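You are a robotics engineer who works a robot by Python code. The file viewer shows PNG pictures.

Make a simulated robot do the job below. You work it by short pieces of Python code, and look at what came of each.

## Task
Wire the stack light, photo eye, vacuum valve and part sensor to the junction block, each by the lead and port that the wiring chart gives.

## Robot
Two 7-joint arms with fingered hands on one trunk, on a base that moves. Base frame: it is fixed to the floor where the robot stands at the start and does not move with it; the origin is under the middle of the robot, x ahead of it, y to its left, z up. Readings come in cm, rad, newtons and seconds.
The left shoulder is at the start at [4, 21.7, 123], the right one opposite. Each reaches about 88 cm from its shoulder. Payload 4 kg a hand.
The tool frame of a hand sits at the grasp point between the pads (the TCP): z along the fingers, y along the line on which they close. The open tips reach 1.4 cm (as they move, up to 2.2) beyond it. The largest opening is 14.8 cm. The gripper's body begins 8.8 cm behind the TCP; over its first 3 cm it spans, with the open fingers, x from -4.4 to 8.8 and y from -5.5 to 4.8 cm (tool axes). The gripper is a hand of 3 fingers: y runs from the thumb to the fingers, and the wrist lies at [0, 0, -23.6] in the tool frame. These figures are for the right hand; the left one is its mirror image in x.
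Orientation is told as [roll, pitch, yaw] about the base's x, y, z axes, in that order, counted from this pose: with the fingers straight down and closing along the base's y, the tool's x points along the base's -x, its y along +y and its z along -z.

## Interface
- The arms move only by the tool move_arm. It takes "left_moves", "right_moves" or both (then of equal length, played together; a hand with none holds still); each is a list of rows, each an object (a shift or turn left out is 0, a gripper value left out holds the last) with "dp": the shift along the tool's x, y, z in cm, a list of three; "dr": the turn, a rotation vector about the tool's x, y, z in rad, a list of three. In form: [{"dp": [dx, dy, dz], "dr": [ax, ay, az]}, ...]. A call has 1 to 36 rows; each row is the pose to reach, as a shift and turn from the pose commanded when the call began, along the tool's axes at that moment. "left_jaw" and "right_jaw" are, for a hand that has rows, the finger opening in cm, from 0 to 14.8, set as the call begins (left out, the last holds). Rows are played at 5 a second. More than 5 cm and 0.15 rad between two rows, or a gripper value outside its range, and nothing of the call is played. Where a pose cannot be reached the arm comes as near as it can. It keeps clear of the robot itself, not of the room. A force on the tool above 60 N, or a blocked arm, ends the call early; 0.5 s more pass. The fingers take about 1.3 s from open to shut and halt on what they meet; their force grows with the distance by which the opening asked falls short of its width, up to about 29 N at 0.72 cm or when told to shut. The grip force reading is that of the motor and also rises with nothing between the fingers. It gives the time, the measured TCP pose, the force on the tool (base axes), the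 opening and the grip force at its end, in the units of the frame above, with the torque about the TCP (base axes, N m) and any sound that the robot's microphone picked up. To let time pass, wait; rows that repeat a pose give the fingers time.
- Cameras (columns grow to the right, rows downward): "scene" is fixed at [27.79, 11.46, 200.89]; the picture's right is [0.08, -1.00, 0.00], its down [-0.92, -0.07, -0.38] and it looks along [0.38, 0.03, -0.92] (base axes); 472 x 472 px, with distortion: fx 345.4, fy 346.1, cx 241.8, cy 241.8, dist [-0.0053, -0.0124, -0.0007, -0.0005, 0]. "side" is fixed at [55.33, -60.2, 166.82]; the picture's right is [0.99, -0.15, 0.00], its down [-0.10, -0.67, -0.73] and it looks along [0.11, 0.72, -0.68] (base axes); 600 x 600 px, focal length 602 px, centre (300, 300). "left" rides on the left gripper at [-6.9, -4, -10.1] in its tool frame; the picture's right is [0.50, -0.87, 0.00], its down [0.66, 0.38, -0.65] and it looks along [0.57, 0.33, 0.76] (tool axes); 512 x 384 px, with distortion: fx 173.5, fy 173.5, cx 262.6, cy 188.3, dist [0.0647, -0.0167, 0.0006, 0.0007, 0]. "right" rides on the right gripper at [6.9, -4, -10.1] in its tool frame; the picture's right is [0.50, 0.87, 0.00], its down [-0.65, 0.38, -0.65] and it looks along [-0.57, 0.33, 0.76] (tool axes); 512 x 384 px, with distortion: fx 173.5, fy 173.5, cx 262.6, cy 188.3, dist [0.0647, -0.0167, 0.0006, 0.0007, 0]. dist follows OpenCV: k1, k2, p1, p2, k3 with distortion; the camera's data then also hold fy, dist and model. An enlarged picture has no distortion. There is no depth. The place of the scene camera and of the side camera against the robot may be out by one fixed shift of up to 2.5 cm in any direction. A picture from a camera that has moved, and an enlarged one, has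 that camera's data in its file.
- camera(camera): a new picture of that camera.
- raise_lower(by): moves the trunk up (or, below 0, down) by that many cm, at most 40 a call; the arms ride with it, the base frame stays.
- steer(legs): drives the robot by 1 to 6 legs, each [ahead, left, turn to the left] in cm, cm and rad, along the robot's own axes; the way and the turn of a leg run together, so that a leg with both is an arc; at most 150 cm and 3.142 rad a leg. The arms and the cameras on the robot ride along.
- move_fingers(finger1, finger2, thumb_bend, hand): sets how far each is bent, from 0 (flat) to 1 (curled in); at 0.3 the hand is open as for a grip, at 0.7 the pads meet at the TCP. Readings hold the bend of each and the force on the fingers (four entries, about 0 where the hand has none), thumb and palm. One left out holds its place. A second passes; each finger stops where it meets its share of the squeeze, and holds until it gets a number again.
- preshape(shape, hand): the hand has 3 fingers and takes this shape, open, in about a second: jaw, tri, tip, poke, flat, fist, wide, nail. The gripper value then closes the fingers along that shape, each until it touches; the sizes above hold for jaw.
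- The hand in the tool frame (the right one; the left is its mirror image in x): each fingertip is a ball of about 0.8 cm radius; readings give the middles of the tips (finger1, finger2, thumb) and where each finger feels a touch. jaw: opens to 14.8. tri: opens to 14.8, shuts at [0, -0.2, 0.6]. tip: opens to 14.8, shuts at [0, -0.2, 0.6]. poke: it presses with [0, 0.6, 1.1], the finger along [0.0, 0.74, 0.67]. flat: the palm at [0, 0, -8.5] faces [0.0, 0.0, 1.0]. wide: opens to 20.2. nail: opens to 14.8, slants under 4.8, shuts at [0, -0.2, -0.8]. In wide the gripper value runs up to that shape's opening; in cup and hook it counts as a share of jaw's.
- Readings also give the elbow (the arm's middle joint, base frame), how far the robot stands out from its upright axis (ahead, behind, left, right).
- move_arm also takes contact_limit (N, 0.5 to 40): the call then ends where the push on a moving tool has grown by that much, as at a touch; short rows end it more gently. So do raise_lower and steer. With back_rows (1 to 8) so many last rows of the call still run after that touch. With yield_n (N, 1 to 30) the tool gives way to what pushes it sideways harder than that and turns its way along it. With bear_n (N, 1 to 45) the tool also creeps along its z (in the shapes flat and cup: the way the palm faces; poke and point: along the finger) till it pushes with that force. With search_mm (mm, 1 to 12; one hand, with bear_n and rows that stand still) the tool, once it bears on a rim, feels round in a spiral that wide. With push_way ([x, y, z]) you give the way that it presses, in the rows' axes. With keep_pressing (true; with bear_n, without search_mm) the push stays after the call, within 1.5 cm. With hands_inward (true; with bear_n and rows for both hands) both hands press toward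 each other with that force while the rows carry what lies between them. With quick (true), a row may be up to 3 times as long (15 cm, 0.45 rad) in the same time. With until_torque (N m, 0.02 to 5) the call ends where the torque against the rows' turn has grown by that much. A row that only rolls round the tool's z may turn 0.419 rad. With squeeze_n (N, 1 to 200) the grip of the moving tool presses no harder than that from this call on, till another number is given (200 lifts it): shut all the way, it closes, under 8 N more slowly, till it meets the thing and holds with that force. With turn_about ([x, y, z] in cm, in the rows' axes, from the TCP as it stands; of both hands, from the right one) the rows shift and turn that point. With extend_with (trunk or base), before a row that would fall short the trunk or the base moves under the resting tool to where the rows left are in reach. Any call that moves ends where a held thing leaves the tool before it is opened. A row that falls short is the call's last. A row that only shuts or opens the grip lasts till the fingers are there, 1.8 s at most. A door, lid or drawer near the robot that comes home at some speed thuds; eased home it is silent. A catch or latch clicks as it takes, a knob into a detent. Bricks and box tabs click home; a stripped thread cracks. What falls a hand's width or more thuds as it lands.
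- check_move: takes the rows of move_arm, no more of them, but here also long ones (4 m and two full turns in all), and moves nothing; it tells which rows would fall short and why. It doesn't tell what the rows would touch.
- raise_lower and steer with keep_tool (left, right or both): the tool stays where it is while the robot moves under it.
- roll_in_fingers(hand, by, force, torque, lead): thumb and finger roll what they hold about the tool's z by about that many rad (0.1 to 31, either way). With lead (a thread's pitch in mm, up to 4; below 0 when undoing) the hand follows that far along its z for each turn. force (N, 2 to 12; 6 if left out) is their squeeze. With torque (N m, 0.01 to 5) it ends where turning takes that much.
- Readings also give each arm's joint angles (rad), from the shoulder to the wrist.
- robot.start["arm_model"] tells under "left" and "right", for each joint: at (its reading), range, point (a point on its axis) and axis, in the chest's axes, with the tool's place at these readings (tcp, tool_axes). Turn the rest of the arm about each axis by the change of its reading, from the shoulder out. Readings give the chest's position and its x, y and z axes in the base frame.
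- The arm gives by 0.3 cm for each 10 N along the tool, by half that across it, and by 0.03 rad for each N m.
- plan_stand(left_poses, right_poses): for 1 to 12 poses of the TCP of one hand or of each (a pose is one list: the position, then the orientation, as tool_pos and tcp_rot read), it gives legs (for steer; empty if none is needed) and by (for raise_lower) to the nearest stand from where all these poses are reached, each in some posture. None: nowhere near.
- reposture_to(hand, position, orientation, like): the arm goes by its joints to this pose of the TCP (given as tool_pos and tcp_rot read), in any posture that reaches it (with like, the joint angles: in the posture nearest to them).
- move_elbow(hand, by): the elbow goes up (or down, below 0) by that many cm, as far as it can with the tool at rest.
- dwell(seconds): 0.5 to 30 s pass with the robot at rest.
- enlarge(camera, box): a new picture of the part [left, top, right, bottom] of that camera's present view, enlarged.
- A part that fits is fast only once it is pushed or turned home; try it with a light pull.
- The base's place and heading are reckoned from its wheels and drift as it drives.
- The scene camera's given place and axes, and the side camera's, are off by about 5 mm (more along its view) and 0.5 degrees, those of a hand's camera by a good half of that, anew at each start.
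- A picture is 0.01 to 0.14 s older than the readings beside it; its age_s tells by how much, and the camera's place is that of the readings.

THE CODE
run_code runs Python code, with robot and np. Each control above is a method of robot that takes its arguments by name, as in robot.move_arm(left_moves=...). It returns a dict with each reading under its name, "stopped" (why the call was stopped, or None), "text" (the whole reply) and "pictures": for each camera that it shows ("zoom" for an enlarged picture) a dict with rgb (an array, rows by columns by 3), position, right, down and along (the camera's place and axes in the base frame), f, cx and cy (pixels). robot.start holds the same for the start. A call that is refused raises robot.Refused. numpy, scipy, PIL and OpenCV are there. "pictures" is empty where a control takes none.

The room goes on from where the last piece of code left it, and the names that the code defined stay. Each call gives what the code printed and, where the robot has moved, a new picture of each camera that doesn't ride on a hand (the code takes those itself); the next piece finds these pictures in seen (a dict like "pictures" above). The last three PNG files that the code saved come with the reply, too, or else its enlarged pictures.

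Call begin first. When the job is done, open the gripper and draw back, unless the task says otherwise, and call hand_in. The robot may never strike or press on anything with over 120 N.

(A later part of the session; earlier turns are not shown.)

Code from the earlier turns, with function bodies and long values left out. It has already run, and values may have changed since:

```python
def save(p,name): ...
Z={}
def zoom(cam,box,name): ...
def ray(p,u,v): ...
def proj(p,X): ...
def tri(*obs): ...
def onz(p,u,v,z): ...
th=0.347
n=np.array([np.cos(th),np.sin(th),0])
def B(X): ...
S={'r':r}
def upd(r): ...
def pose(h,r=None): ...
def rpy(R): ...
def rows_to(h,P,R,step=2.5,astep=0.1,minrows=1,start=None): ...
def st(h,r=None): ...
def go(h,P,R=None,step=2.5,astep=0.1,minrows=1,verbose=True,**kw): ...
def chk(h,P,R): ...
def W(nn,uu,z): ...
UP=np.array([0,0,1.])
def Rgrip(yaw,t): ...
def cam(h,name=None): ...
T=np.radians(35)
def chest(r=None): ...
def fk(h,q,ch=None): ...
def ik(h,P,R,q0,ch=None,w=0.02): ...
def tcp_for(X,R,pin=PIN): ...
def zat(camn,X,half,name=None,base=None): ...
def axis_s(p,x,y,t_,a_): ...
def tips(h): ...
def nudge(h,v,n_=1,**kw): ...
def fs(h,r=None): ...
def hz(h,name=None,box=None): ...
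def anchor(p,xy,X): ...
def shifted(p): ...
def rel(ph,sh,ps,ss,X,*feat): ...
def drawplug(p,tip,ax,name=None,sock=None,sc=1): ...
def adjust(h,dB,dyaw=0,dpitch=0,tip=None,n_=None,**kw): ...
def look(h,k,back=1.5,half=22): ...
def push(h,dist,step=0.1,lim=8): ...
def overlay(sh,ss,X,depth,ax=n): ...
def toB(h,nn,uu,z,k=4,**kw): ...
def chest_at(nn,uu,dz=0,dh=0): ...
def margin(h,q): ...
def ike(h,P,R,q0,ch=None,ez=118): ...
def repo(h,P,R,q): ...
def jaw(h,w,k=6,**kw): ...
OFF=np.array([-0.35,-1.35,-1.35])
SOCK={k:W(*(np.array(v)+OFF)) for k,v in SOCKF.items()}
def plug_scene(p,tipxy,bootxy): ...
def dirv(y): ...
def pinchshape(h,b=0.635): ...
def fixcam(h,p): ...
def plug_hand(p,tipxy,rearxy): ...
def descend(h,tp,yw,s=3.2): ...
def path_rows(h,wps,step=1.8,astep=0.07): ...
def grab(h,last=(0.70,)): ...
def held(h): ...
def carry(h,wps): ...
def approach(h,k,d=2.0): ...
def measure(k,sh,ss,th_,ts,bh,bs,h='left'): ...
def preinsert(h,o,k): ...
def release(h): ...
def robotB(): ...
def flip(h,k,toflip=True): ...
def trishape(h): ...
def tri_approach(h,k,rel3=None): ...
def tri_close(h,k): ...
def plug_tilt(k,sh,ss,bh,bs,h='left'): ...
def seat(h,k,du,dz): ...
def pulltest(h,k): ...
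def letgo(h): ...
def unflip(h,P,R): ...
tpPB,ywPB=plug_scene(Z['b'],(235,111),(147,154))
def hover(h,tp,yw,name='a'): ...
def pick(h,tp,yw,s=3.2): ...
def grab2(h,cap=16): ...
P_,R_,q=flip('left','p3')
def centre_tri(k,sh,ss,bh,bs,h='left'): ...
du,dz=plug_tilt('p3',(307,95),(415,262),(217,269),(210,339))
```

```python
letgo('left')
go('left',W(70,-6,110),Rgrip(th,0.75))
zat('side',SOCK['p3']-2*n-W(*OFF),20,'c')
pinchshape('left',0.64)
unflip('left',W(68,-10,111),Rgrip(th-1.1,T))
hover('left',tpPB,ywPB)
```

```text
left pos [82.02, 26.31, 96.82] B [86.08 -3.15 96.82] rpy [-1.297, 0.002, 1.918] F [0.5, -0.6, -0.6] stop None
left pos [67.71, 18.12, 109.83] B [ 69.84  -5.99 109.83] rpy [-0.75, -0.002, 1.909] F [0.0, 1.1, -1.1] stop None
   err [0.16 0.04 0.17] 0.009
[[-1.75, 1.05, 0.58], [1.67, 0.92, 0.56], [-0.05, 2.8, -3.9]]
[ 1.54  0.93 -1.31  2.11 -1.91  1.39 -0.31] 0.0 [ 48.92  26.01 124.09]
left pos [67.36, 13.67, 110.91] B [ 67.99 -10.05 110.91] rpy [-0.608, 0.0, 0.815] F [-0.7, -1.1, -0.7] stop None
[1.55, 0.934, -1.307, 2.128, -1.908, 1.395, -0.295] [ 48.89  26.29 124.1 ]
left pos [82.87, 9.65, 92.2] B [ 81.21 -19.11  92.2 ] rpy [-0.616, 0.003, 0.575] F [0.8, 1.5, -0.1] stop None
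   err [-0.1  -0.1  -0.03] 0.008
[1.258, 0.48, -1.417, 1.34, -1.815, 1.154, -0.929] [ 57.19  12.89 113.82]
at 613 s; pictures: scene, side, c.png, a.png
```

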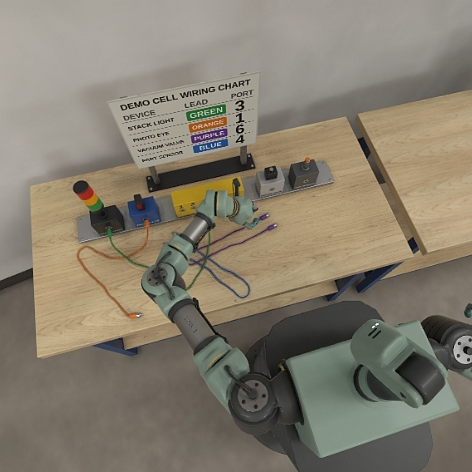

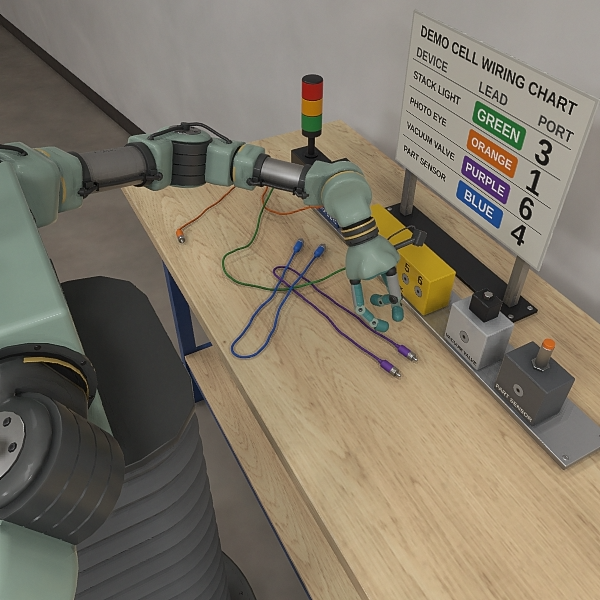

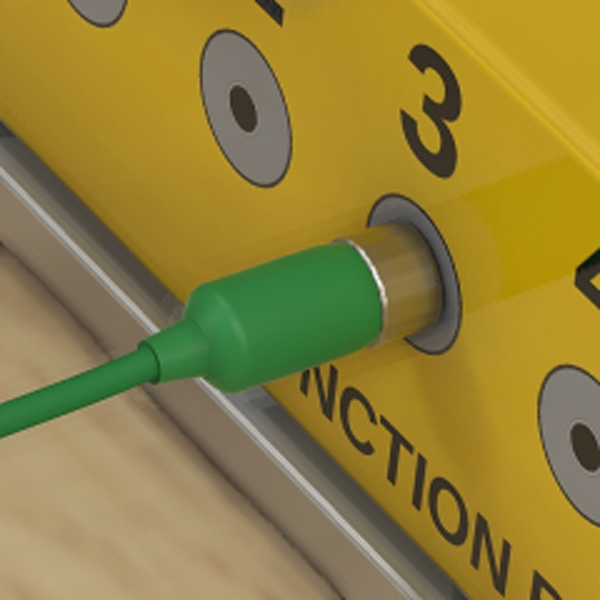

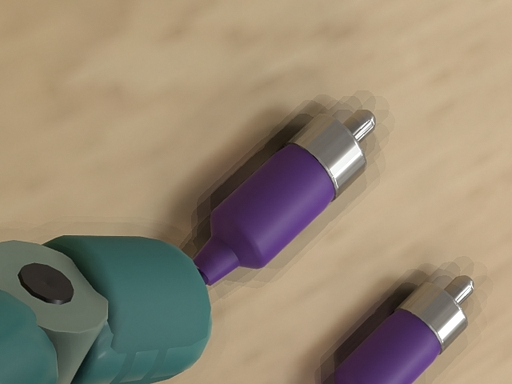

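```python
tp,yw=plug_hand(Z['a'],(367,120),(237,239))
G=descend('left',tp,yw)
print('cam',B(cam('left')['position']));zat('side',W(86,-18,95),45,'b')
if not S['r']['stopped']: grab2('left')
```

```text
tip [ 82.58 -25.49  86.65] len 3.78 yaw rel -1.343
left pos [84.7, 6.54, 88.49] B [ 81.88 -22.65  88.49] rpy [-0.607, 0.0, 0.572] F [-0.7, -0.4, 0.4] stop None
   err [ 0.11 -0.09  0.08] 0.005
cam [ 87.94 -18.81  99.29]
left pos [84.91, 6.26, 87.93] B [ 81.98 -22.99  87.93] rpy [-0.609, -0.002, 0.572] F [0.0, -0.4, 3.9] stop stopped in row 11 (left hand): the force on the tool changed by as much as was asked; the commanded pose now lies on the row's line, as far along as the tool got
tips [[-1.39, 0.62, 0.76], [1.2, 0.62, 0.72]] bend [0.65, 0.66, 1.0] ff [2.3, 5.5, 0.0, 0.0, 0.0, 0.0] touch [[-0.86, 0.6, 0.82], [0.7, 0.72, 1.33], None] grip 4.1 F [0.0, 0.6, 3.9] None
left pos [84.72, 6.31, 87.76] B [ 81.82 -22.88  87.76] rpy [-0.607, 0.0, 0.572] F [0.27, 0.95, 2.37] stop None
tips [[-1.52, 0.5, 0.73], [1.19, 0.55, 0.67]] bend [0.66, 0.67, 1.0] ff [2.6, 4.0, 0.0, 0.0, 0.1, 0.0] touch [[-0.88, 0.62, 0.73], [0.64, 0.72, 1.09], None] grip 3.6 F [0.9, 1.3, 2.9] None
tips [[-1.49, 0.52, 0.86], [1.09, 0.36, 0.66]] bend [0.66, 0.67, 1.0] ff [8.4, 5.0, 0.0, 0.1, 0.1, 0.0] touch [[-0.92, 0.57, 1.14], [0.63, 0.55, 0.81], None] grip 6.8 F [-0.3, 2.0, 3.6] None
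tips [[-1.71, 0.59, 0.71], [0.9, 0.31, 0.56]] bend [0.65, 0.69, 1.0] ff [6.8, 4.1, 0.0, 0.1, 0.1, 0.0] touch [[-1.18, 0.71, 1.28], [0.33, 0.37, 0.66], None] grip 5.2 F [-1.2, -0.7, 3.1] None
tips [[-1.93, 0.36, 0.79], [0.54, 0.57, 0.57]] bend [0.63, 0.7, 1.0] ff [11.0, 6.7, 0.0, 0.0, 0.1, 0.0] touch [[-1.48, 0.68, 1.28], [-0.01, 0.57, 0.72], None] grip 8.5 F [-1.9, 0.4, 3.5] None
left pos [84.57, 6.38, 88.09] B [ 81.7  -22.76  88.09] rpy [-0.607, -0.002, 0.574] F [-1.75, -0.16, 4.81] stop None
tips [[-2.32, 0.78, 1.16], [0.13, 0.66, 0.52]] bend [0.6, 0.72, 1.0] ff [4.9, 4.9, 0.0, 0.1, 0.0, 0.0] touch [[-1.81, 0.93, 1.05], [-0.38, 0.76, 0.66], None] grip 4.7 F [0.4, -0.5, -0.5] None
at 634 s; pictures: scene, side, b.png, a.png
```

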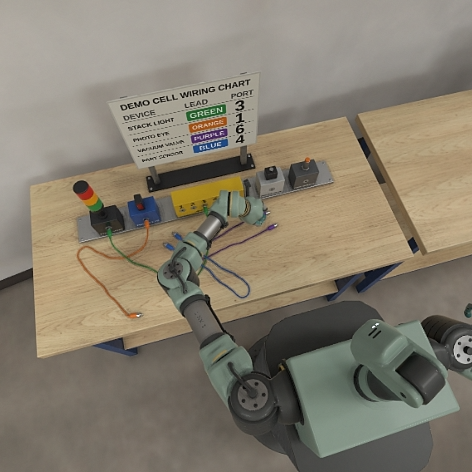

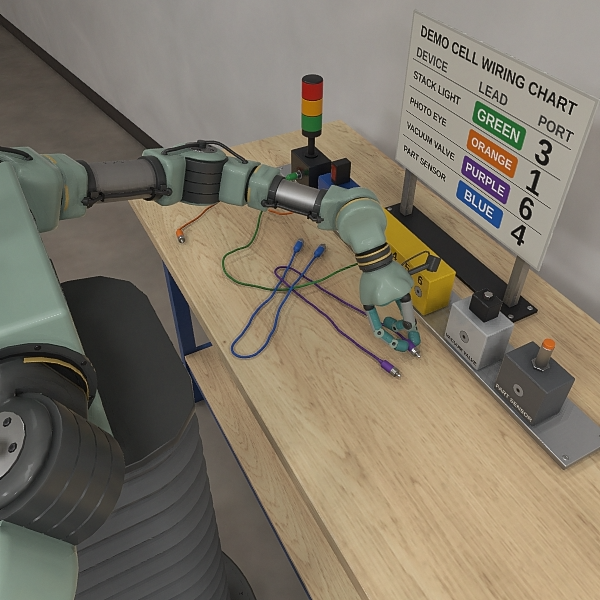

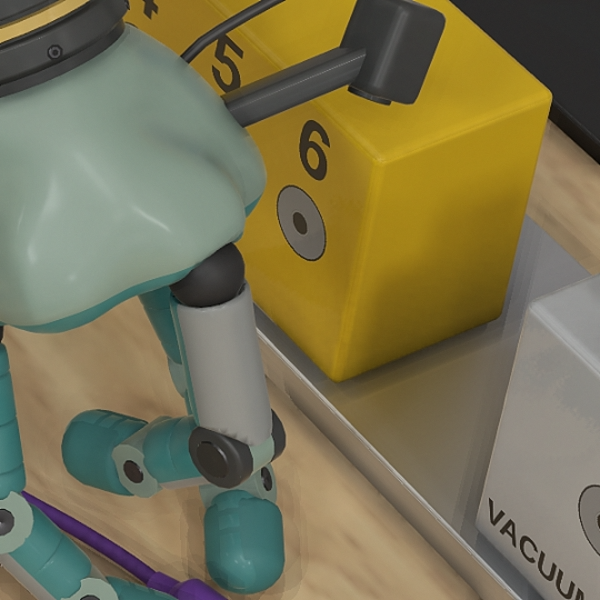

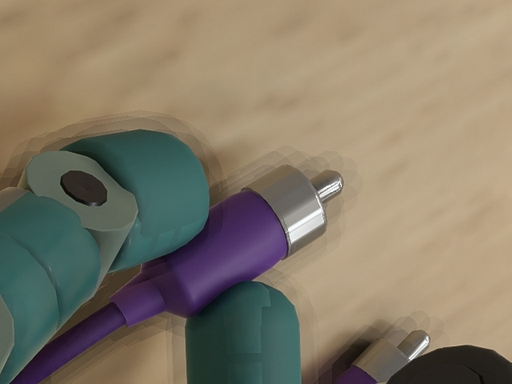

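```python
nudge('left',-UP*1.4,10,contact_limit=2);st('left')
upd(robot.move_fingers(finger1=0.60,finger2=0.64,hand='left'));fs('left')
nudge('left',UP*2.2,4)
upd(robot.move_fingers(finger1=0.64,finger2=0.64,hand='left'))
nudge('left',-dirv(yw)*2.5,4)
Z['a']=fixcam('left',hz('left','a',[200,100,320,190]))
```

```text
left pos [84.82, 6.34, 88.19] B [ 81.92 -22.88  88.19] rpy [-0.606, 0.0, 0.574] F [-1.1, 0.6, 1.0] stop stopped in row 7 (left hand): the force on the tool changed by as much as was asked; the commanded pose now lies on the row's line, as far along as the tool got
tips [[-2.44, 1.31, 0.52], [1.64, 0.99, 0.65]] bend [0.6, 0.64, 1.0] ff [0.0, 0.0, 0.1, 0.0, 0.0, 0.1] touch None grip 0.1 F [0.0, -0.4, 0.1] None
at 642 s; pictures: scene, side, a.png
```

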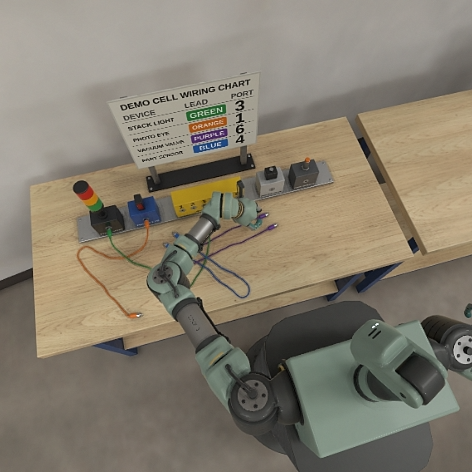

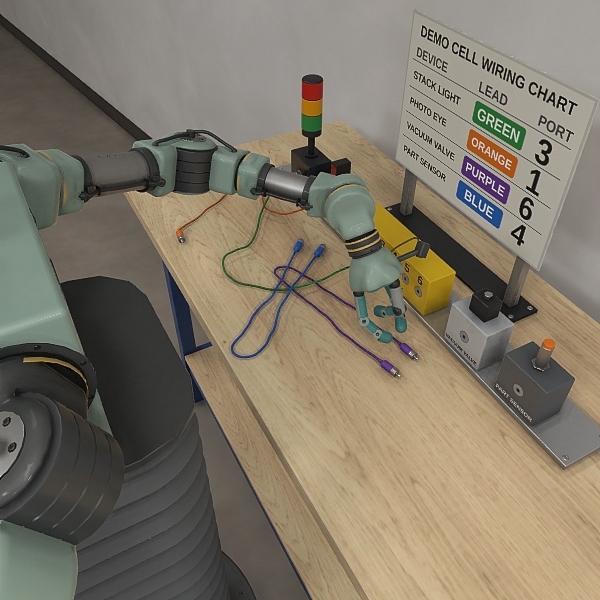

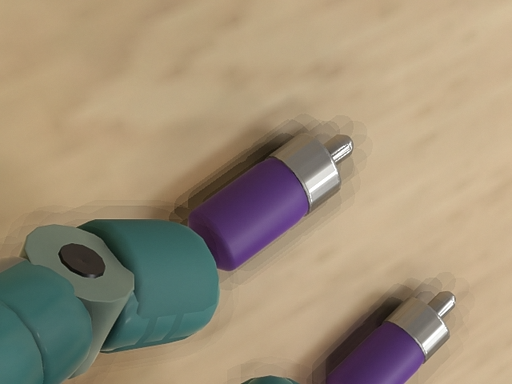

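```python
def grab2(h,cap=16):
    nudge(h,[0,0,0],1,squeeze_n=9)
    upd(robot.move_fingers(finger1=0.652,finger2=0.652,hand=h))
    nudge(h,-UP*1.6,16,contact_limit=3.0);st(h);fs(h)
    upd(robot.move_fingers(finger1=0.70,finger2=0.70,hand=h));upd(robot.dwell(seconds=1.2));fs(h)
    if S['r'][h+'_mean force'][2]<1.2:
        nudge(h,-UP*0.4,8,contact_limit=2);upd(robot.dwell(seconds=0.7))
    for i in range(4):
        Fz=S['r'][h+'_mean force'][2]
        if Fz<1.6: break
        nudge(h,UP*0.06);upd(robot.dwell(seconds=0.6))
    st(h);fs(h)
    nudge(h,[0,0,0],1,squeeze_n=cap)
    for b_ in (0.71,0.72,0.715):
        upd(robot.move_fingers(finger1=b_,finger2=b_,hand=h));upd(robot.dwell(seconds=1));fs(h)
        if min(S['r'][h+'_finger forces'][:2])>5.3: break
    st(h)
    if held(h):
        nudge(h,UP*1.2,4);upd(robot.dwell(seconds=1.5));fs(h)
    hz(h,'a')
tp,yw=plug_hand(Z['a'],(344,145),(208.5,241))
G=descend('left',tp,yw)
print('cam',B(cam('left')['position']))
if not S['r']['stopped']: grab2('left')
```

```text
tip [ 82.72 -25.07  86.65] len 3.8 yaw rel -1.458
left pos [85.02, 7.08, 88.75] B [ 82.36 -22.26  88.75] rpy [-0.611, -0.001, 0.46] F [-0.3, -0.7, -0.2] stop None
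   err [ 0.06 -0.03 -0.18] 0.001
cam [ 88.84 -19.02  99.25]
left pos [85.09, 7.01, 88.04] B [ 82.4  -22.35  88.04] rpy [-0.612, -0.002, 0.458] F [0.1, -0.2, 3.1] stop stopped in row 11 (left hand): the force on the tool changed by as much as was asked; the commanded pose now lies on the row's line, as far along as the tool got
tips [[-1.37, 0.87, 0.66], [1.49, 0.84, 0.62]] bend [0.65, 0.65, 1.0] ff [2.1, 3.2, 0.0, 0.0, 0.0, 0.0] touch [[-0.92, 1.11, 1.29], [0.98, 1.21, 1.35], None] grip 2.3 F [0.1, -0.2, 3.1] stopped in row 11 (left hand): the force on the tool changed by as much as was asked; the commanded pose now lies on the row's line, as far along as the tool got
tips [[-1.57, 0.62, 0.68], [1.32, 0.6, 0.79]] bend [0.65, 0.66, 1.0] ff [0.9, 3.8, 0.1, 0.0, 0.0, 0.0] touch [[-0.84, 0.76, 0.85], [0.96, 0.84, 1.51], None] grip 2.5 F [0.3, 1.1, 2.8] None
left pos [85.14, 6.99, 87.95] B [ 82.44 -22.38  87.95] rpy [-0.611, -0.003, 0.462] F [-0.55, 0.05, 0.57] stop None
tips [[-1.45, 0.26, 0.98], [1.27, 0.42, 0.85]] bend [0.65, 0.66, 1.0] ff [1.2, 1.6, 0.0, 0.1, 0.1, 0.1] touch [[-0.81, 0.37, 1.11], [0.66, 0.43, 1.18], None] grip 1.8 F [-1.1, 0.4, 0.2] None
tips [[-1.31, 0.48, 0.86], [1.28, 0.59, 0.89]] bend [0.66, 0.65, 1.0] ff [4.4, 6.5, 0.1, 0.0, 0.0, 0.1] touch [[-0.72, 0.53, 0.9], [0.92, 0.74, 1.28], None] grip 5.8 F [1.0, -0.9, 3.3] None
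tips [[-1.18, 0.35, 0.87], [1.41, 0.43, 0.89]] bend [0.66, 0.66, 1.0] ff [5.1, 5.6, 0.0, 0.0, 0.0, 0.0] touch [[-0.72, 0.42, 0.97], [0.79, 0.63, 0.99], None] grip 5.3 F [-0.2, 0.5, 0.7] None
tips [[-1.22, 0.44, 0.66], [1.4, 0.59, 0.81]] bend [0.67, 0.66, 1.0] ff [5.9, 6.7, 0.0, 0.1, 0.0, 0.0] touch [[-0.63, 0.39, 0.8], [0.83, 0.56, 1.21], None] grip 6.3 F [-0.3, -0.5, 0.6] None
left pos [85.09, 7.01, 88.0] B [ 82.4  -22.35  88.  ] rpy [-0.611, -0.004, 0.462] F [-0.02, -0.12, 0.73] stop None
tips [[-1.22, 0.44, 0.66], [1.41, 0.54, 0.86]] bend [0.67, 0.65, 1.0] ff [6.0, 5.8, 0.0, 0.0, 0.0, 0.0] touch [[-0.67, 0.47, 0.75], [0.79, 0.57, 0.99], None] grip 5.6 F [0.3, 0.4, -0.2] None
at 665 s; pictures: scene, side, a.png
```

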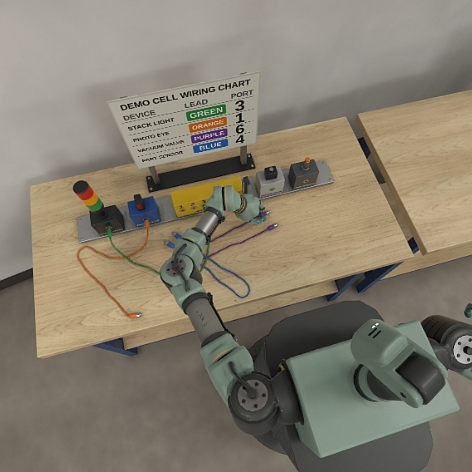

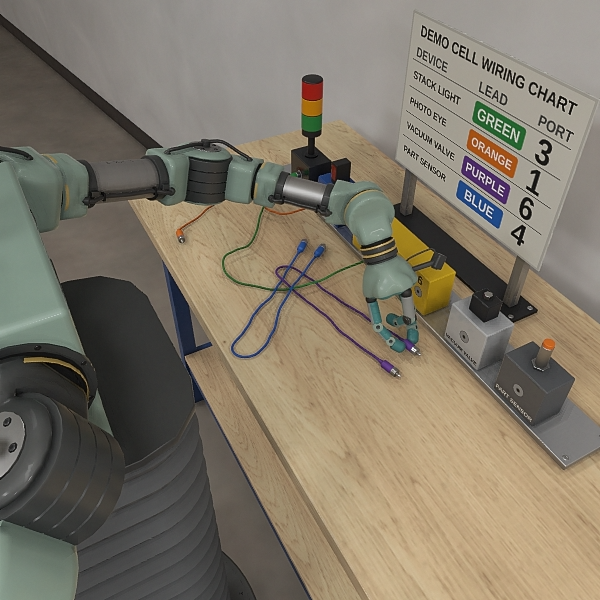

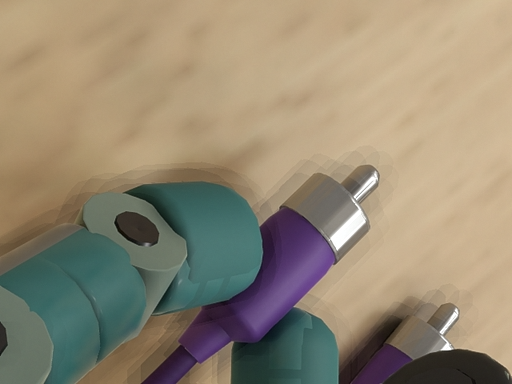

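```python
carry('left',[(W(81,-22,94),pose('left')[1]),(W(80,-18,94.5),Rgrip(th-0.7,T))])
r=upd(robot.move_elbow(hand='left',by=9));print(r['left_joint angles'])
approach('left','p6')
```

```text
left pos [83.65, 6.63, 93.88] B [ 80.92 -22.21  93.88] rpy [-0.611, -0.004, 0.462] F [-1.0, -0.4, -0.4] stop None
   err [0.   0.23 0.12] 0.0
tips [[-1.22, 0.44, 0.66], [1.41, 0.54, 0.86]] bend [0.67, 0.65, 1.0] ff [6.0, 5.6, 0.0, 0.0, 0.1, 0.1] touch [[-0.61, 0.45, 0.83], [0.8, 0.63, 0.97], None] grip 5.5 F [-1.0, -0.4, -0.4] None
left pos [81.27, 10.36, 94.4] B [ 79.95 -17.9   94.4 ] rpy [-0.611, -0.001, 1.221] F [0.3, 0.3, -0.4] stop None
   err [ 0.08 -0.08  0.1 ] 0.003
tips [[-1.22, 0.44, 0.66], [1.29, 0.5, 0.87]] bend [0.67, 0.65, 1.0] ff [5.7, 5.2, 0.1, 0.0, 0.0, 0.0] touch [[-0.63, 0.51, 0.79], [0.78, 0.64, 1.0], None] grip 5.3 F [0.3, 0.3, -0.4] None
[1.597, 0.529, -1.936, 1.77, -2.306, 0.852, 0.59]
left pos [82.25, 14.07, 93.47] B [ 82.13 -14.74  93.47] rpy [-0.568, -0.002, 1.916] F [-0.6, -0.3, 0.2] stop None
   err [-0.02 -0.19 -0.12] 0.004
tips [[-1.22, 0.44, 0.66], [1.29, 0.5, 0.87]] bend [0.67, 0.65, 1.0] ff [5.3, 5.0, 0.0, 0.0, 0.0, 0.0] touch [[-0.52, 0.54, 0.81], [0.78, 0.61, 0.98], None] grip 4.9 F [-0.6, -0.3, 0.2] None
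left pos [84.58, 14.65, 92.47] B [ 84.52 -14.99  92.47] rpy [-0.57, 0.0, 1.913] F [0.3, 0.2, 0.2] stop None
   err [-0.    0.08 -0.12] 0.005
tips [[-1.22, 0.44, 0.66], [1.29, 0.5, 0.87]] bend [0.67, 0.65, 1.0] ff [5.4, 5.0, 0.1, 0.0, 0.1, 0.0] touch [[-0.53, 0.42, 0.83], [0.88, 0.58, 0.97], None] grip 5.9 F [0.3, 0.2, 0.2] None
[1.553, 0.363, -1.911, 1.602, -2.571, 1.297, 1.124]
at 675 s; pictures: scene, side, a.png, b.png
```

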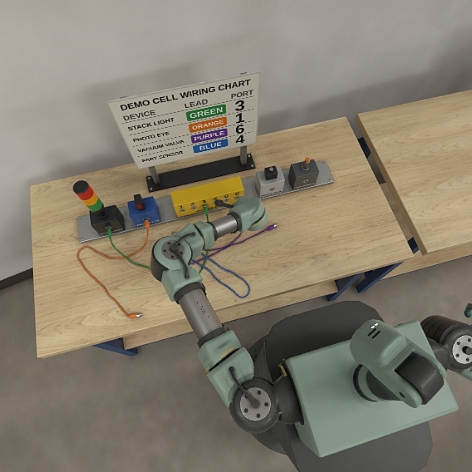

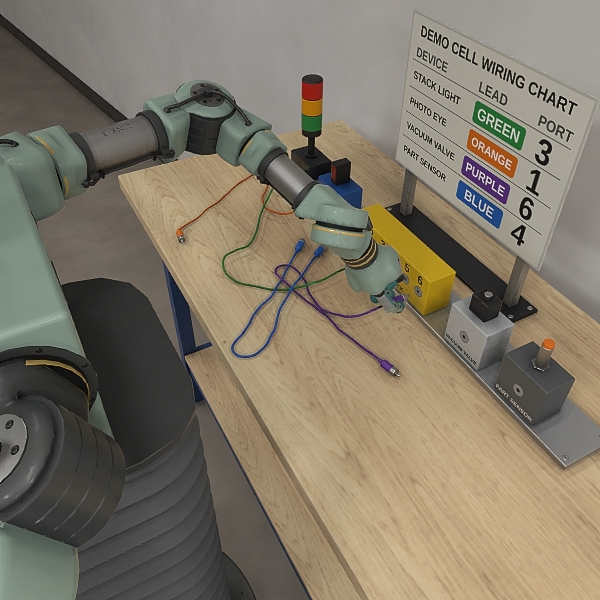

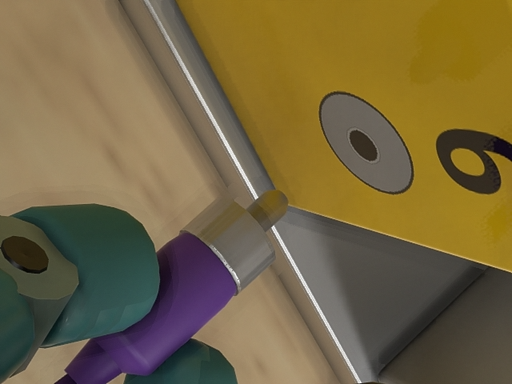

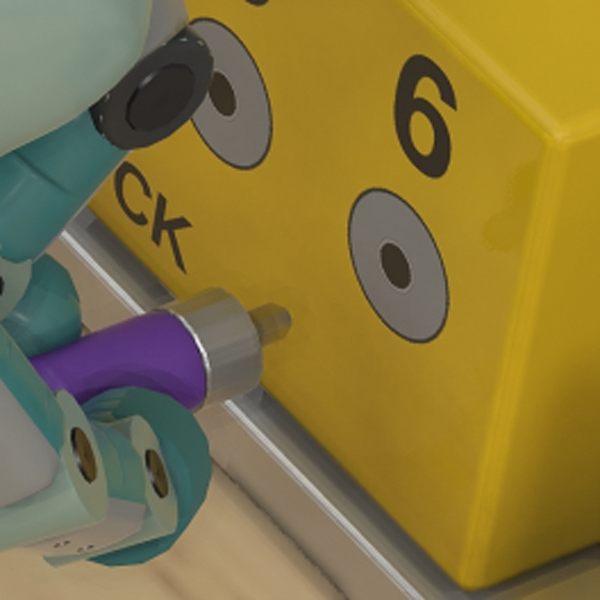

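```python
o,ya,pi_=measure('p6',(363,145),(396,266),(275,204),(274,321),(209.5,261),(182,358))
adjust('left',(-1.0-o[0],-o[1],-o[2]),-0.8*ya,-0.8*(pi_+0.02));st('left')
look('left','p6')
```

```text
hand cam shift [ 0.06  0.13 -0.05]
rel [-1.87  0.14 -0.31] [0.0, 0.0]
rel [-3.4   0.15 -0.33] [0.04, 0.04]
len 1.53 yaw -0.005 pitch 0.019
left pos [85.28, 14.91, 92.83] B [ 85.27 -14.98  92.83] rpy [-0.537, 0.009, 1.919] F [1.0, 0.9, -0.7] stop None
at 676 s; pictures: scene, side, d.png, a.png, b.png
```

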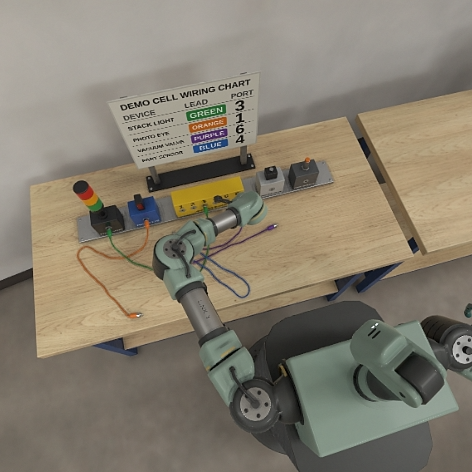

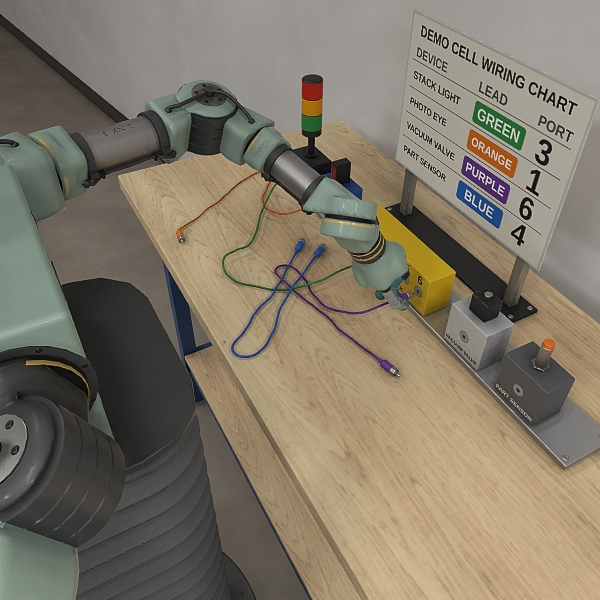

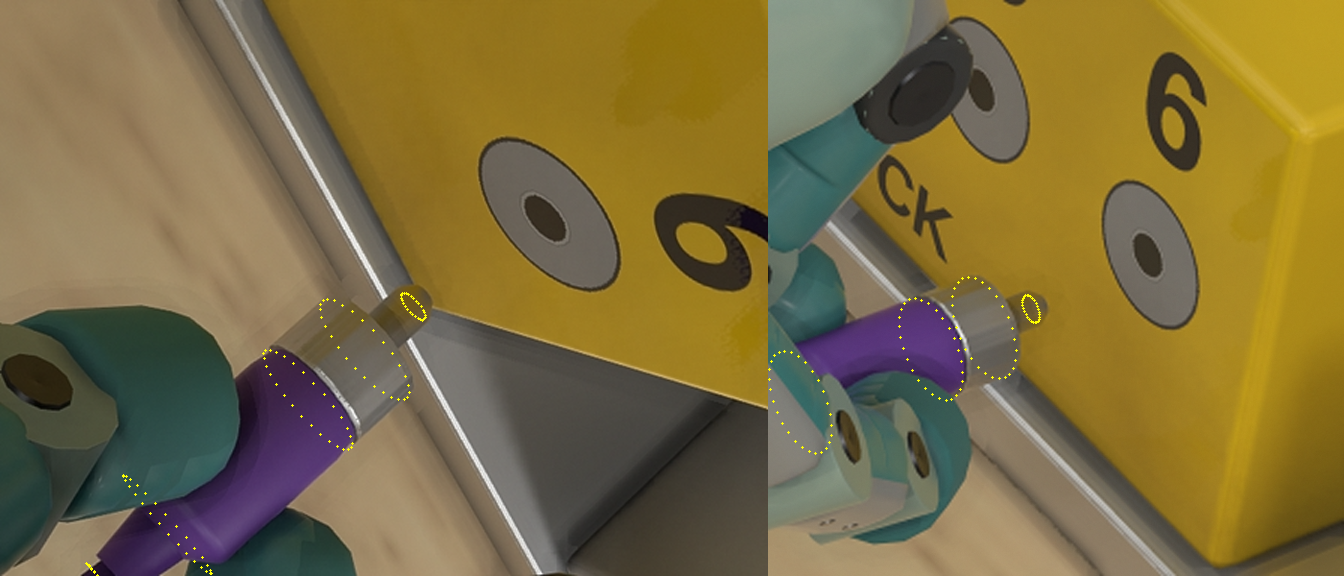

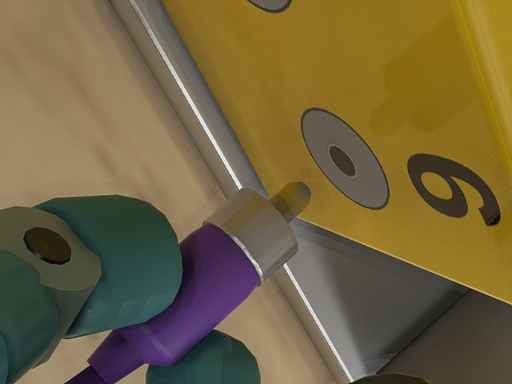

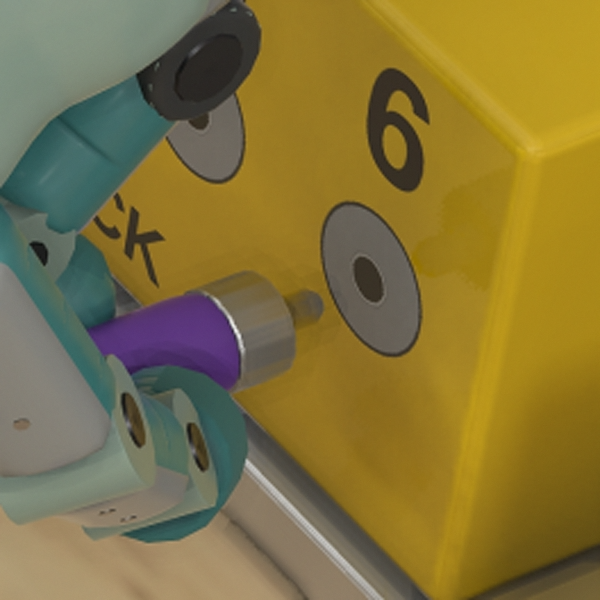

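```python
def preinsert(h,o,k):
    adjust(h,(-0.45-o[0],-o[1],-o[2]))
    last=0
    for i in range(7):
        push(h,0.35 if i<2 else 0.25,lim=5)
        F=B(np.array(S['r'][h+'_mean force']))
        if F[0]<-6.3 or (F[0]<-4 and F[0]>last-0.5): break
        if F[0]<-2: nudge(h,UP*0.04)
        last=F[0]
    look(h,k)
o,ya,pi_=measure('p6',(342,160),(368,279),(298,194),(306,305),(232,254),(215,341))
preinsert('left',o,'p6')
```

```text
hand cam shift [ 0.07  0.09 -0.02]
rel [-1.    0.03 -0.06] [0.0, 0.0]
rel [-2.57 -0.01 -0.02] [0.04, 0.04]
len 1.57 yaw 0.024 pitch -0.025
push 0.35 TCP [ 86.14 -15.13  92.99] F [-0.63  0.42  0.01] ff [5.7, 5.1] tips [[-1.22, 0.44, 0.66], [1.29, 0.5, 0.87]]  []
push 0.35 TCP [ 86.48 -15.24  92.84] F [-3.22  0.08  0.22] ff [6.6, 5.8] tips [[-1.23, 0.52, 0.62], [1.36, 0.63, 0.91]]  []
push 0.25 TCP [ 86.72 -15.15  92.93] F [-5.44  0.07  0.55] ff [6.8, 6.1] tips [[-1.16, 0.65, 0.86], [1.34, 0.71, 0.84]]  []
push 0.25 TCP [ 86.93 -15.24  92.9 ] F [-6.64 -0.44  0.48] ff [6.9, 6.1] tips [[-1.2, 0.75, 0.76], [1.34, 0.71, 0.84]]  []
at 683 s; pictures: scene, side, d.png, a.png, b.png
```

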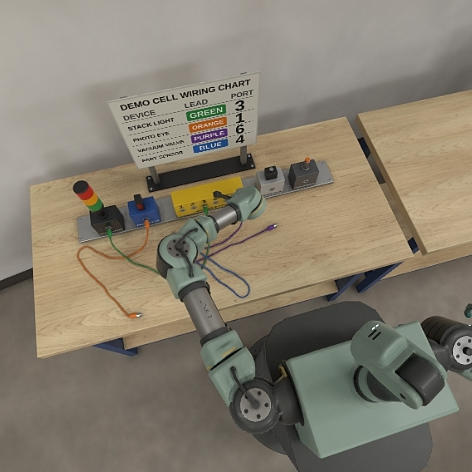

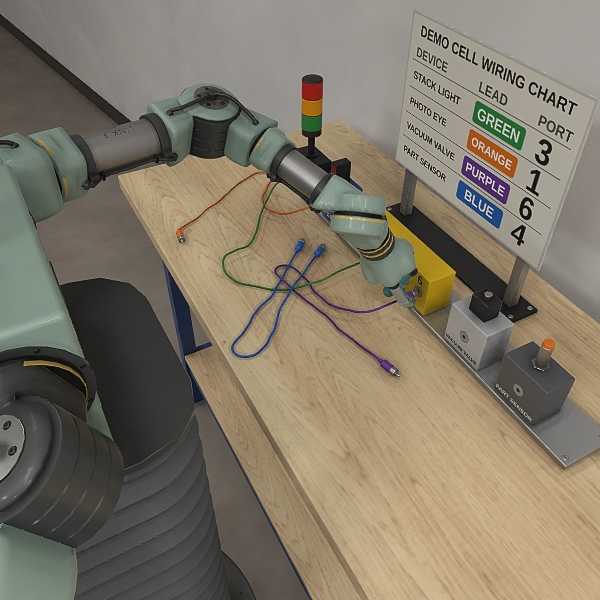

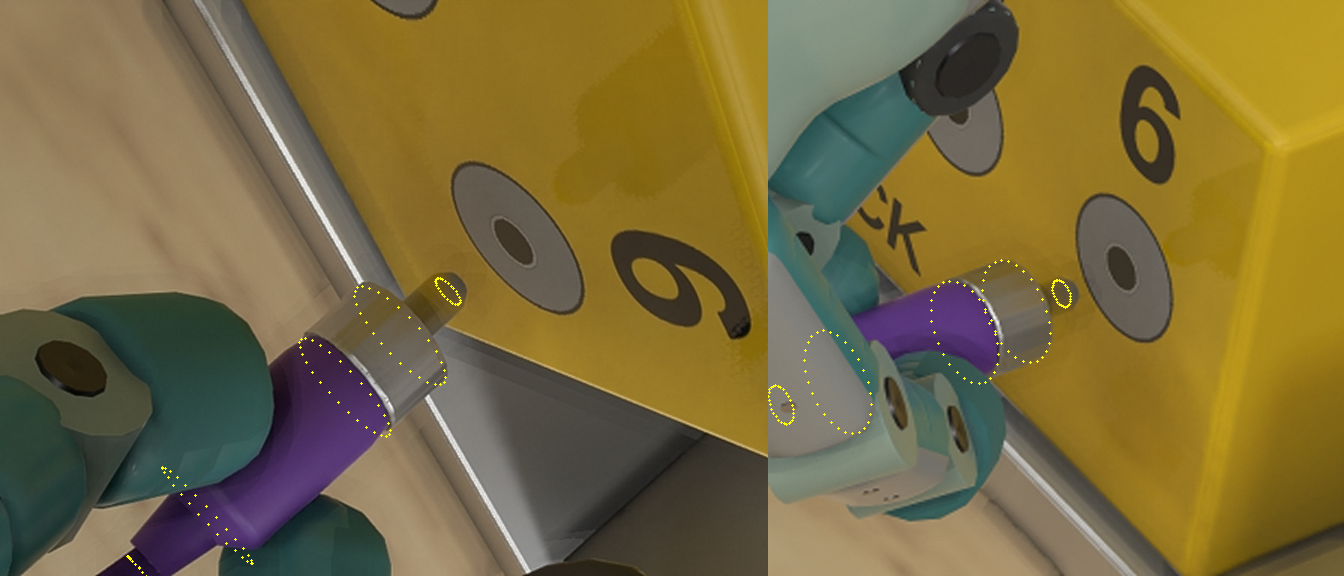

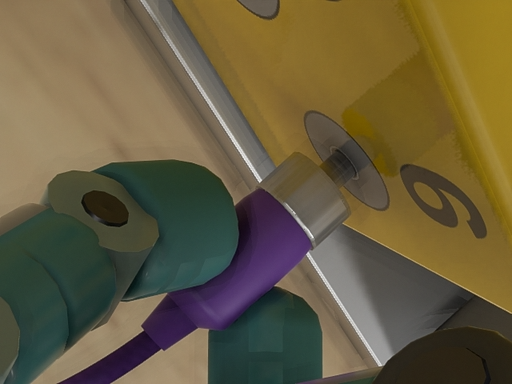

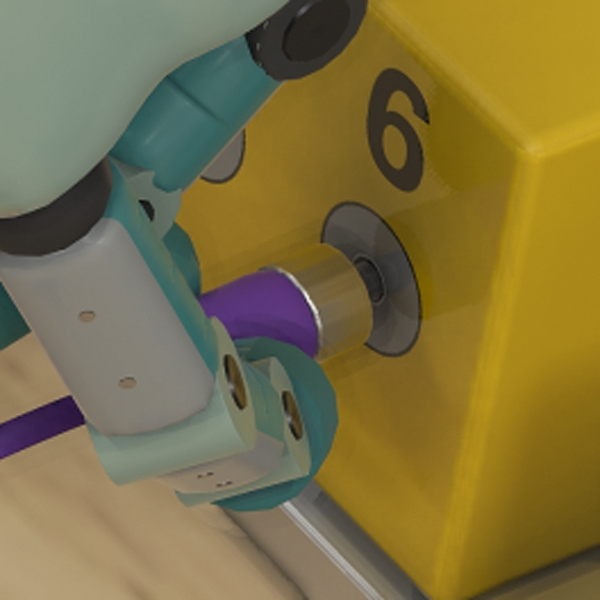

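```python
release('left')
P_,R_,q=flip('left','p6');trishape('left');repo('left',P_,R_,q)
tri_approach('left','p6')
```

```text
push 0.15 TCP [ 87.08 -15.26  93.01] F [-6.97 -0.29  0.24] ff [6.7, 6.1] tips [[-1.12, 0.76, 0.79], [1.27, 0.79, 0.92]]  []
left pos [86.84, 15.31, 92.91] B [ 86.87 -15.13  92.91] rpy [-0.535, 0.008, 1.921] F [-1.54, -0.69, -0.51] stop None
tips [[-1.76, 0.9, 0.72], [1.64, 0.95, 0.54]] bend [0.64, 0.64, 1.0] ff [0.0, 0.1, 0.1, 0.0, 0.0, 0.0] touch None grip 0.1 F [0.0, 0.8, 0.2] None
left pos [85.92, 14.94, 96.97] B [ 85.88 -15.17  96.97] rpy [-0.535, 0.008, 1.921] F [-0.2, -0.3, -0.4] stop None
left pos [72.79, 10.6, 109.78] B [ 72.06 -14.79 109.78] rpy [-0.753, -0.004, 1.918] F [0.3, -0.2, 0.2] stop None
   err [-0.01 -0.14  0.22] 0.005
[ 1.59  0.48 -1.45  2.26  1.7  -2.22 -0.69] 0.0 [ 58.58  12.76 124.49]
left pos [72.79, 10.43, 110.02] B [ 72.   -14.95 110.02] rpy [-0.752, -0.001, 1.923] F [0.0, 0.4, -0.6] stop None
[1.641, 0.478, -1.478, 2.267, 1.73, -2.203, -0.667] [ 59.    13.09 125.59]
left pos [86.11, 15.23, 91.32] B [ 86.16 -14.96  91.32] rpy [-1.294, -0.003, 1.922] F [0.0, 0.7, 1.1] stop None
   err [ 0.04 -0.14  0.18] 0.006
tips [[-1.97, 1.21, 0.67], [2.0, 1.18, 0.58]] bend [0.62, 0.62, 0.61] ff [0.0, 0.1, 0.1, 0.0, 0.1, 0.0] touch None grip 0.0 F [0.0, 0.7, 1.1] None
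[1.36, 0.319, -2.124, 1.696, 0.391, -1.667, -0.524] [ 59.55   7.91 113.73]
at 711 s; pictures: scene, side, a.png, b.png
```

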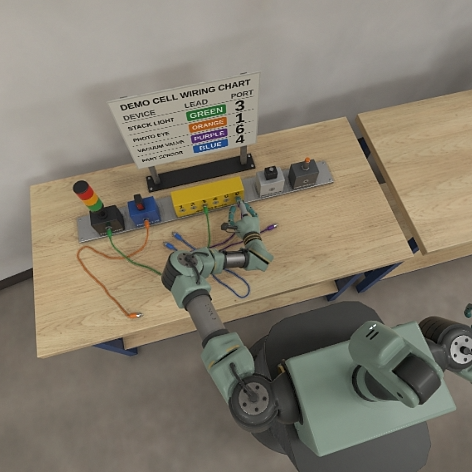

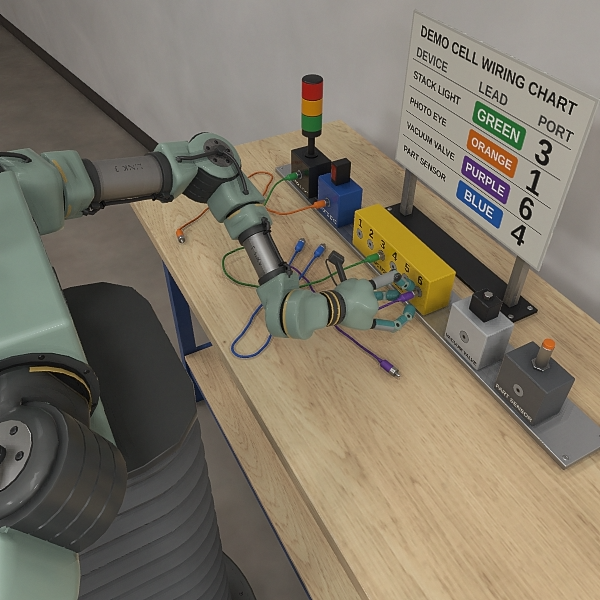

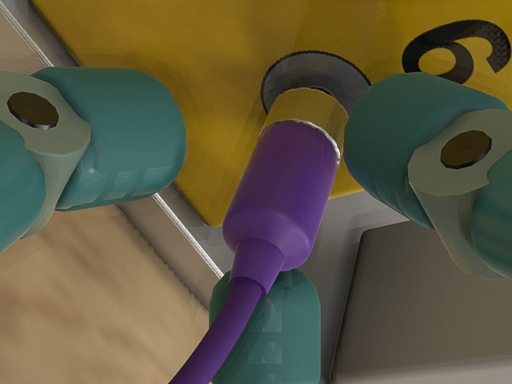

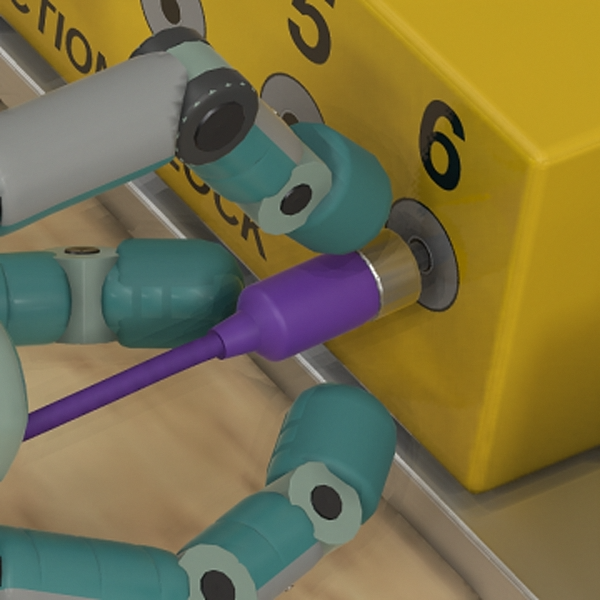

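```python
du,dz=centre_tri('p6',(316,97),(421,254),(249,287),(219,345))
tri_close('left','p6')
```

```text
hand cam shift [-0.01 -0.03  0.01]
rel [-4.51 -0.07 -0.2 ] [0.02, 0.02]
off axis [-0.05 -0.14] move [ 0.   -0.22  0.27]
tips [[-1.26, 0.7, 0.62], [1.09, 0.54, 0.57]] bend [0.66, 0.67, 0.66] ff [4.3, 4.2, 0.0, 0.0, 3.2, 0.1] touch [[-0.7, 0.44, 0.55], [0.59, 0.4, 0.6], [-0.06, -0.76, 0.7]] grip 4.5 F [0.6, -0.2, 1.0] None
left pos [86.25, 15.01, 91.61] B [ 86.21 -15.22  91.61] rpy [-1.293, -0.004, 1.919] F [0.09, -0.13, -0.01] stop None
at 715 s; pictures: scene, side, a.png, b.png
```

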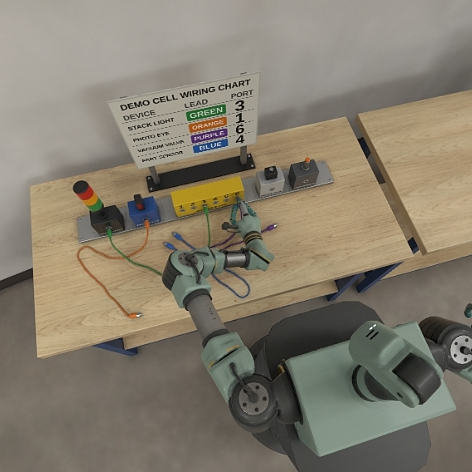

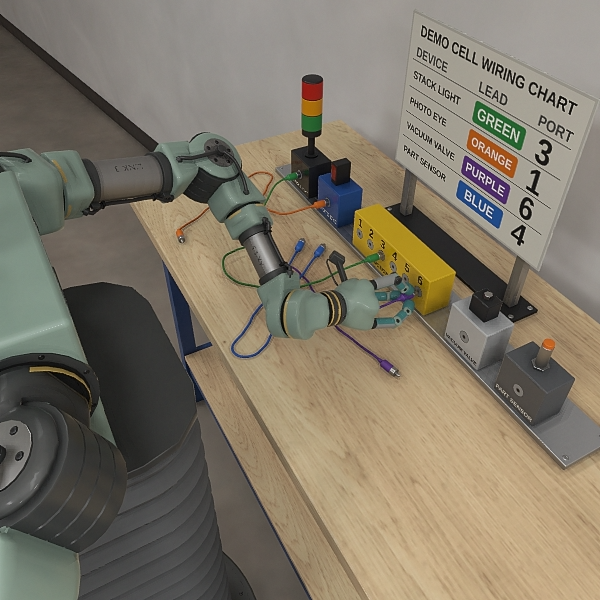

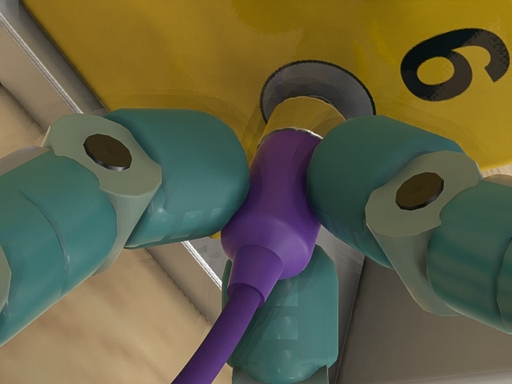

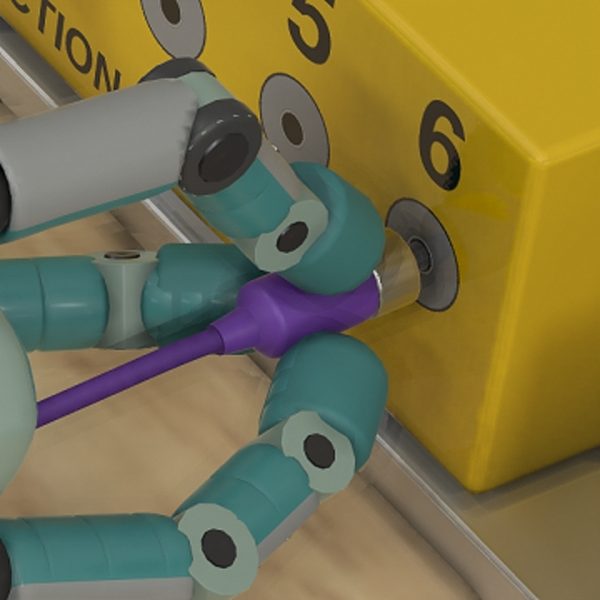

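```python
du,dz=plug_tilt('p6',(317,106),(421,254),(247,294),(217,340))
if seat('left','p6',du,dz-0.12): pulltest('left','p6')
```

```text
hand cam shift [ 0.06  0.1  -0.  ]
rel [-4.54 -0.01 -0.14] [0.01, 0.01]
grip point off axis -0.008507117842124453 -0.10135224648899155
tips [[-1.22, 0.71, 0.47], [1.01, 0.44, 0.52]] bend [0.67, 0.69, 0.67] ff [25.4, 24.3, 0.0, 0.0, 22.7, 0.0] touch [[-0.79, 0.45, 0.59], [0.52, 0.34, 0.55], [-0.08, -0.65, 0.5]] grip 27.7 F [1.5, 1.0, 0.5] None
left pos [86.41, 14.92, 91.9] B [ 86.33 -15.36  91.9 ] rpy [-1.293, -0.004, 1.919] F [0.96, 0.11, -0.46] stop None
push 0.25 TCP [ 86.37 -15.37  91.94] F [-2.25  0.22 -0.73] ff [27.9, 26.9] tips [[-1.06, 0.82, 0.53], [0.96, 0.61, 0.47]]  []
push 0.25 TCP [ 86.35 -15.28  91.73] F [-7.58  0.62  0.65] ff [28.9, 27.6] tips [[-1.06, 0.82, 0.53], [0.97, 0.61, 0.52]]  []
push 0.25 TCP [ 86.57 -15.37  91.85] F [-11.25   0.75   1.09] ff [29.6, 28.0] tips [[-1.06, 0.82, 0.53], [0.93, 0.77, 0.49]]  []
push 0.25 TCP [ 86.85 -15.28  91.82] F [-9.96  0.74  1.04] ff [29.6, 27.4] tips [[-1.06, 0.82, 0.53], [0.93, 0.77, 0.49]]  ['heard: snap']
push 0.25 TCP [ 87.   -15.43  91.84] F [-11.86   0.87   1.62] ff [29.8, 27.4] tips [[-1.06, 0.82, 0.53], [0.93, 0.77, 0.49]]  []
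push 0.25 TCP [ 87.05 -15.44  91.82] F [-16.11   2.02   1.  ] ff [32.5, 28.8] tips [[-1.06, 0.82, 0.53], [0.93, 0.77, 0.49]]  []
SNAP True
push -0.5 TCP [ 86.97 -15.41  91.82] F [-6.27  0.21 -0.93] ff [30.9, 27.8] tips [[-1.06, 0.82, 0.53], [0.81, 0.6, 0.46]]  []
push -0.5 TCP [ 86.83 -15.23  91.85] F [ 3.65 -0.37 -1.68] ff [28.9, 26.3] tips [[-1.1, 0.61, 0.53], [0.81, 0.6, 0.46]]  []
push 0.7 TCP [ 86.98 -15.31  91.95] F [-9.36  0.74  0.79] ff [30.8, 26.7] tips [[-1.13, 0.75, 0.52], [0.81, 0.6, 0.46]]  []
push -0.4178694525804685 TCP [ 86.92 -15.28  91.96] F [-1.55 -0.25 -1.89] ff [29.8, 26.4] tips [[-1.09, 0.71, 0.52], [0.81, 0.6, 0.46]]  []
at 734 s; pictures: scene, side, a.png, b.png
```

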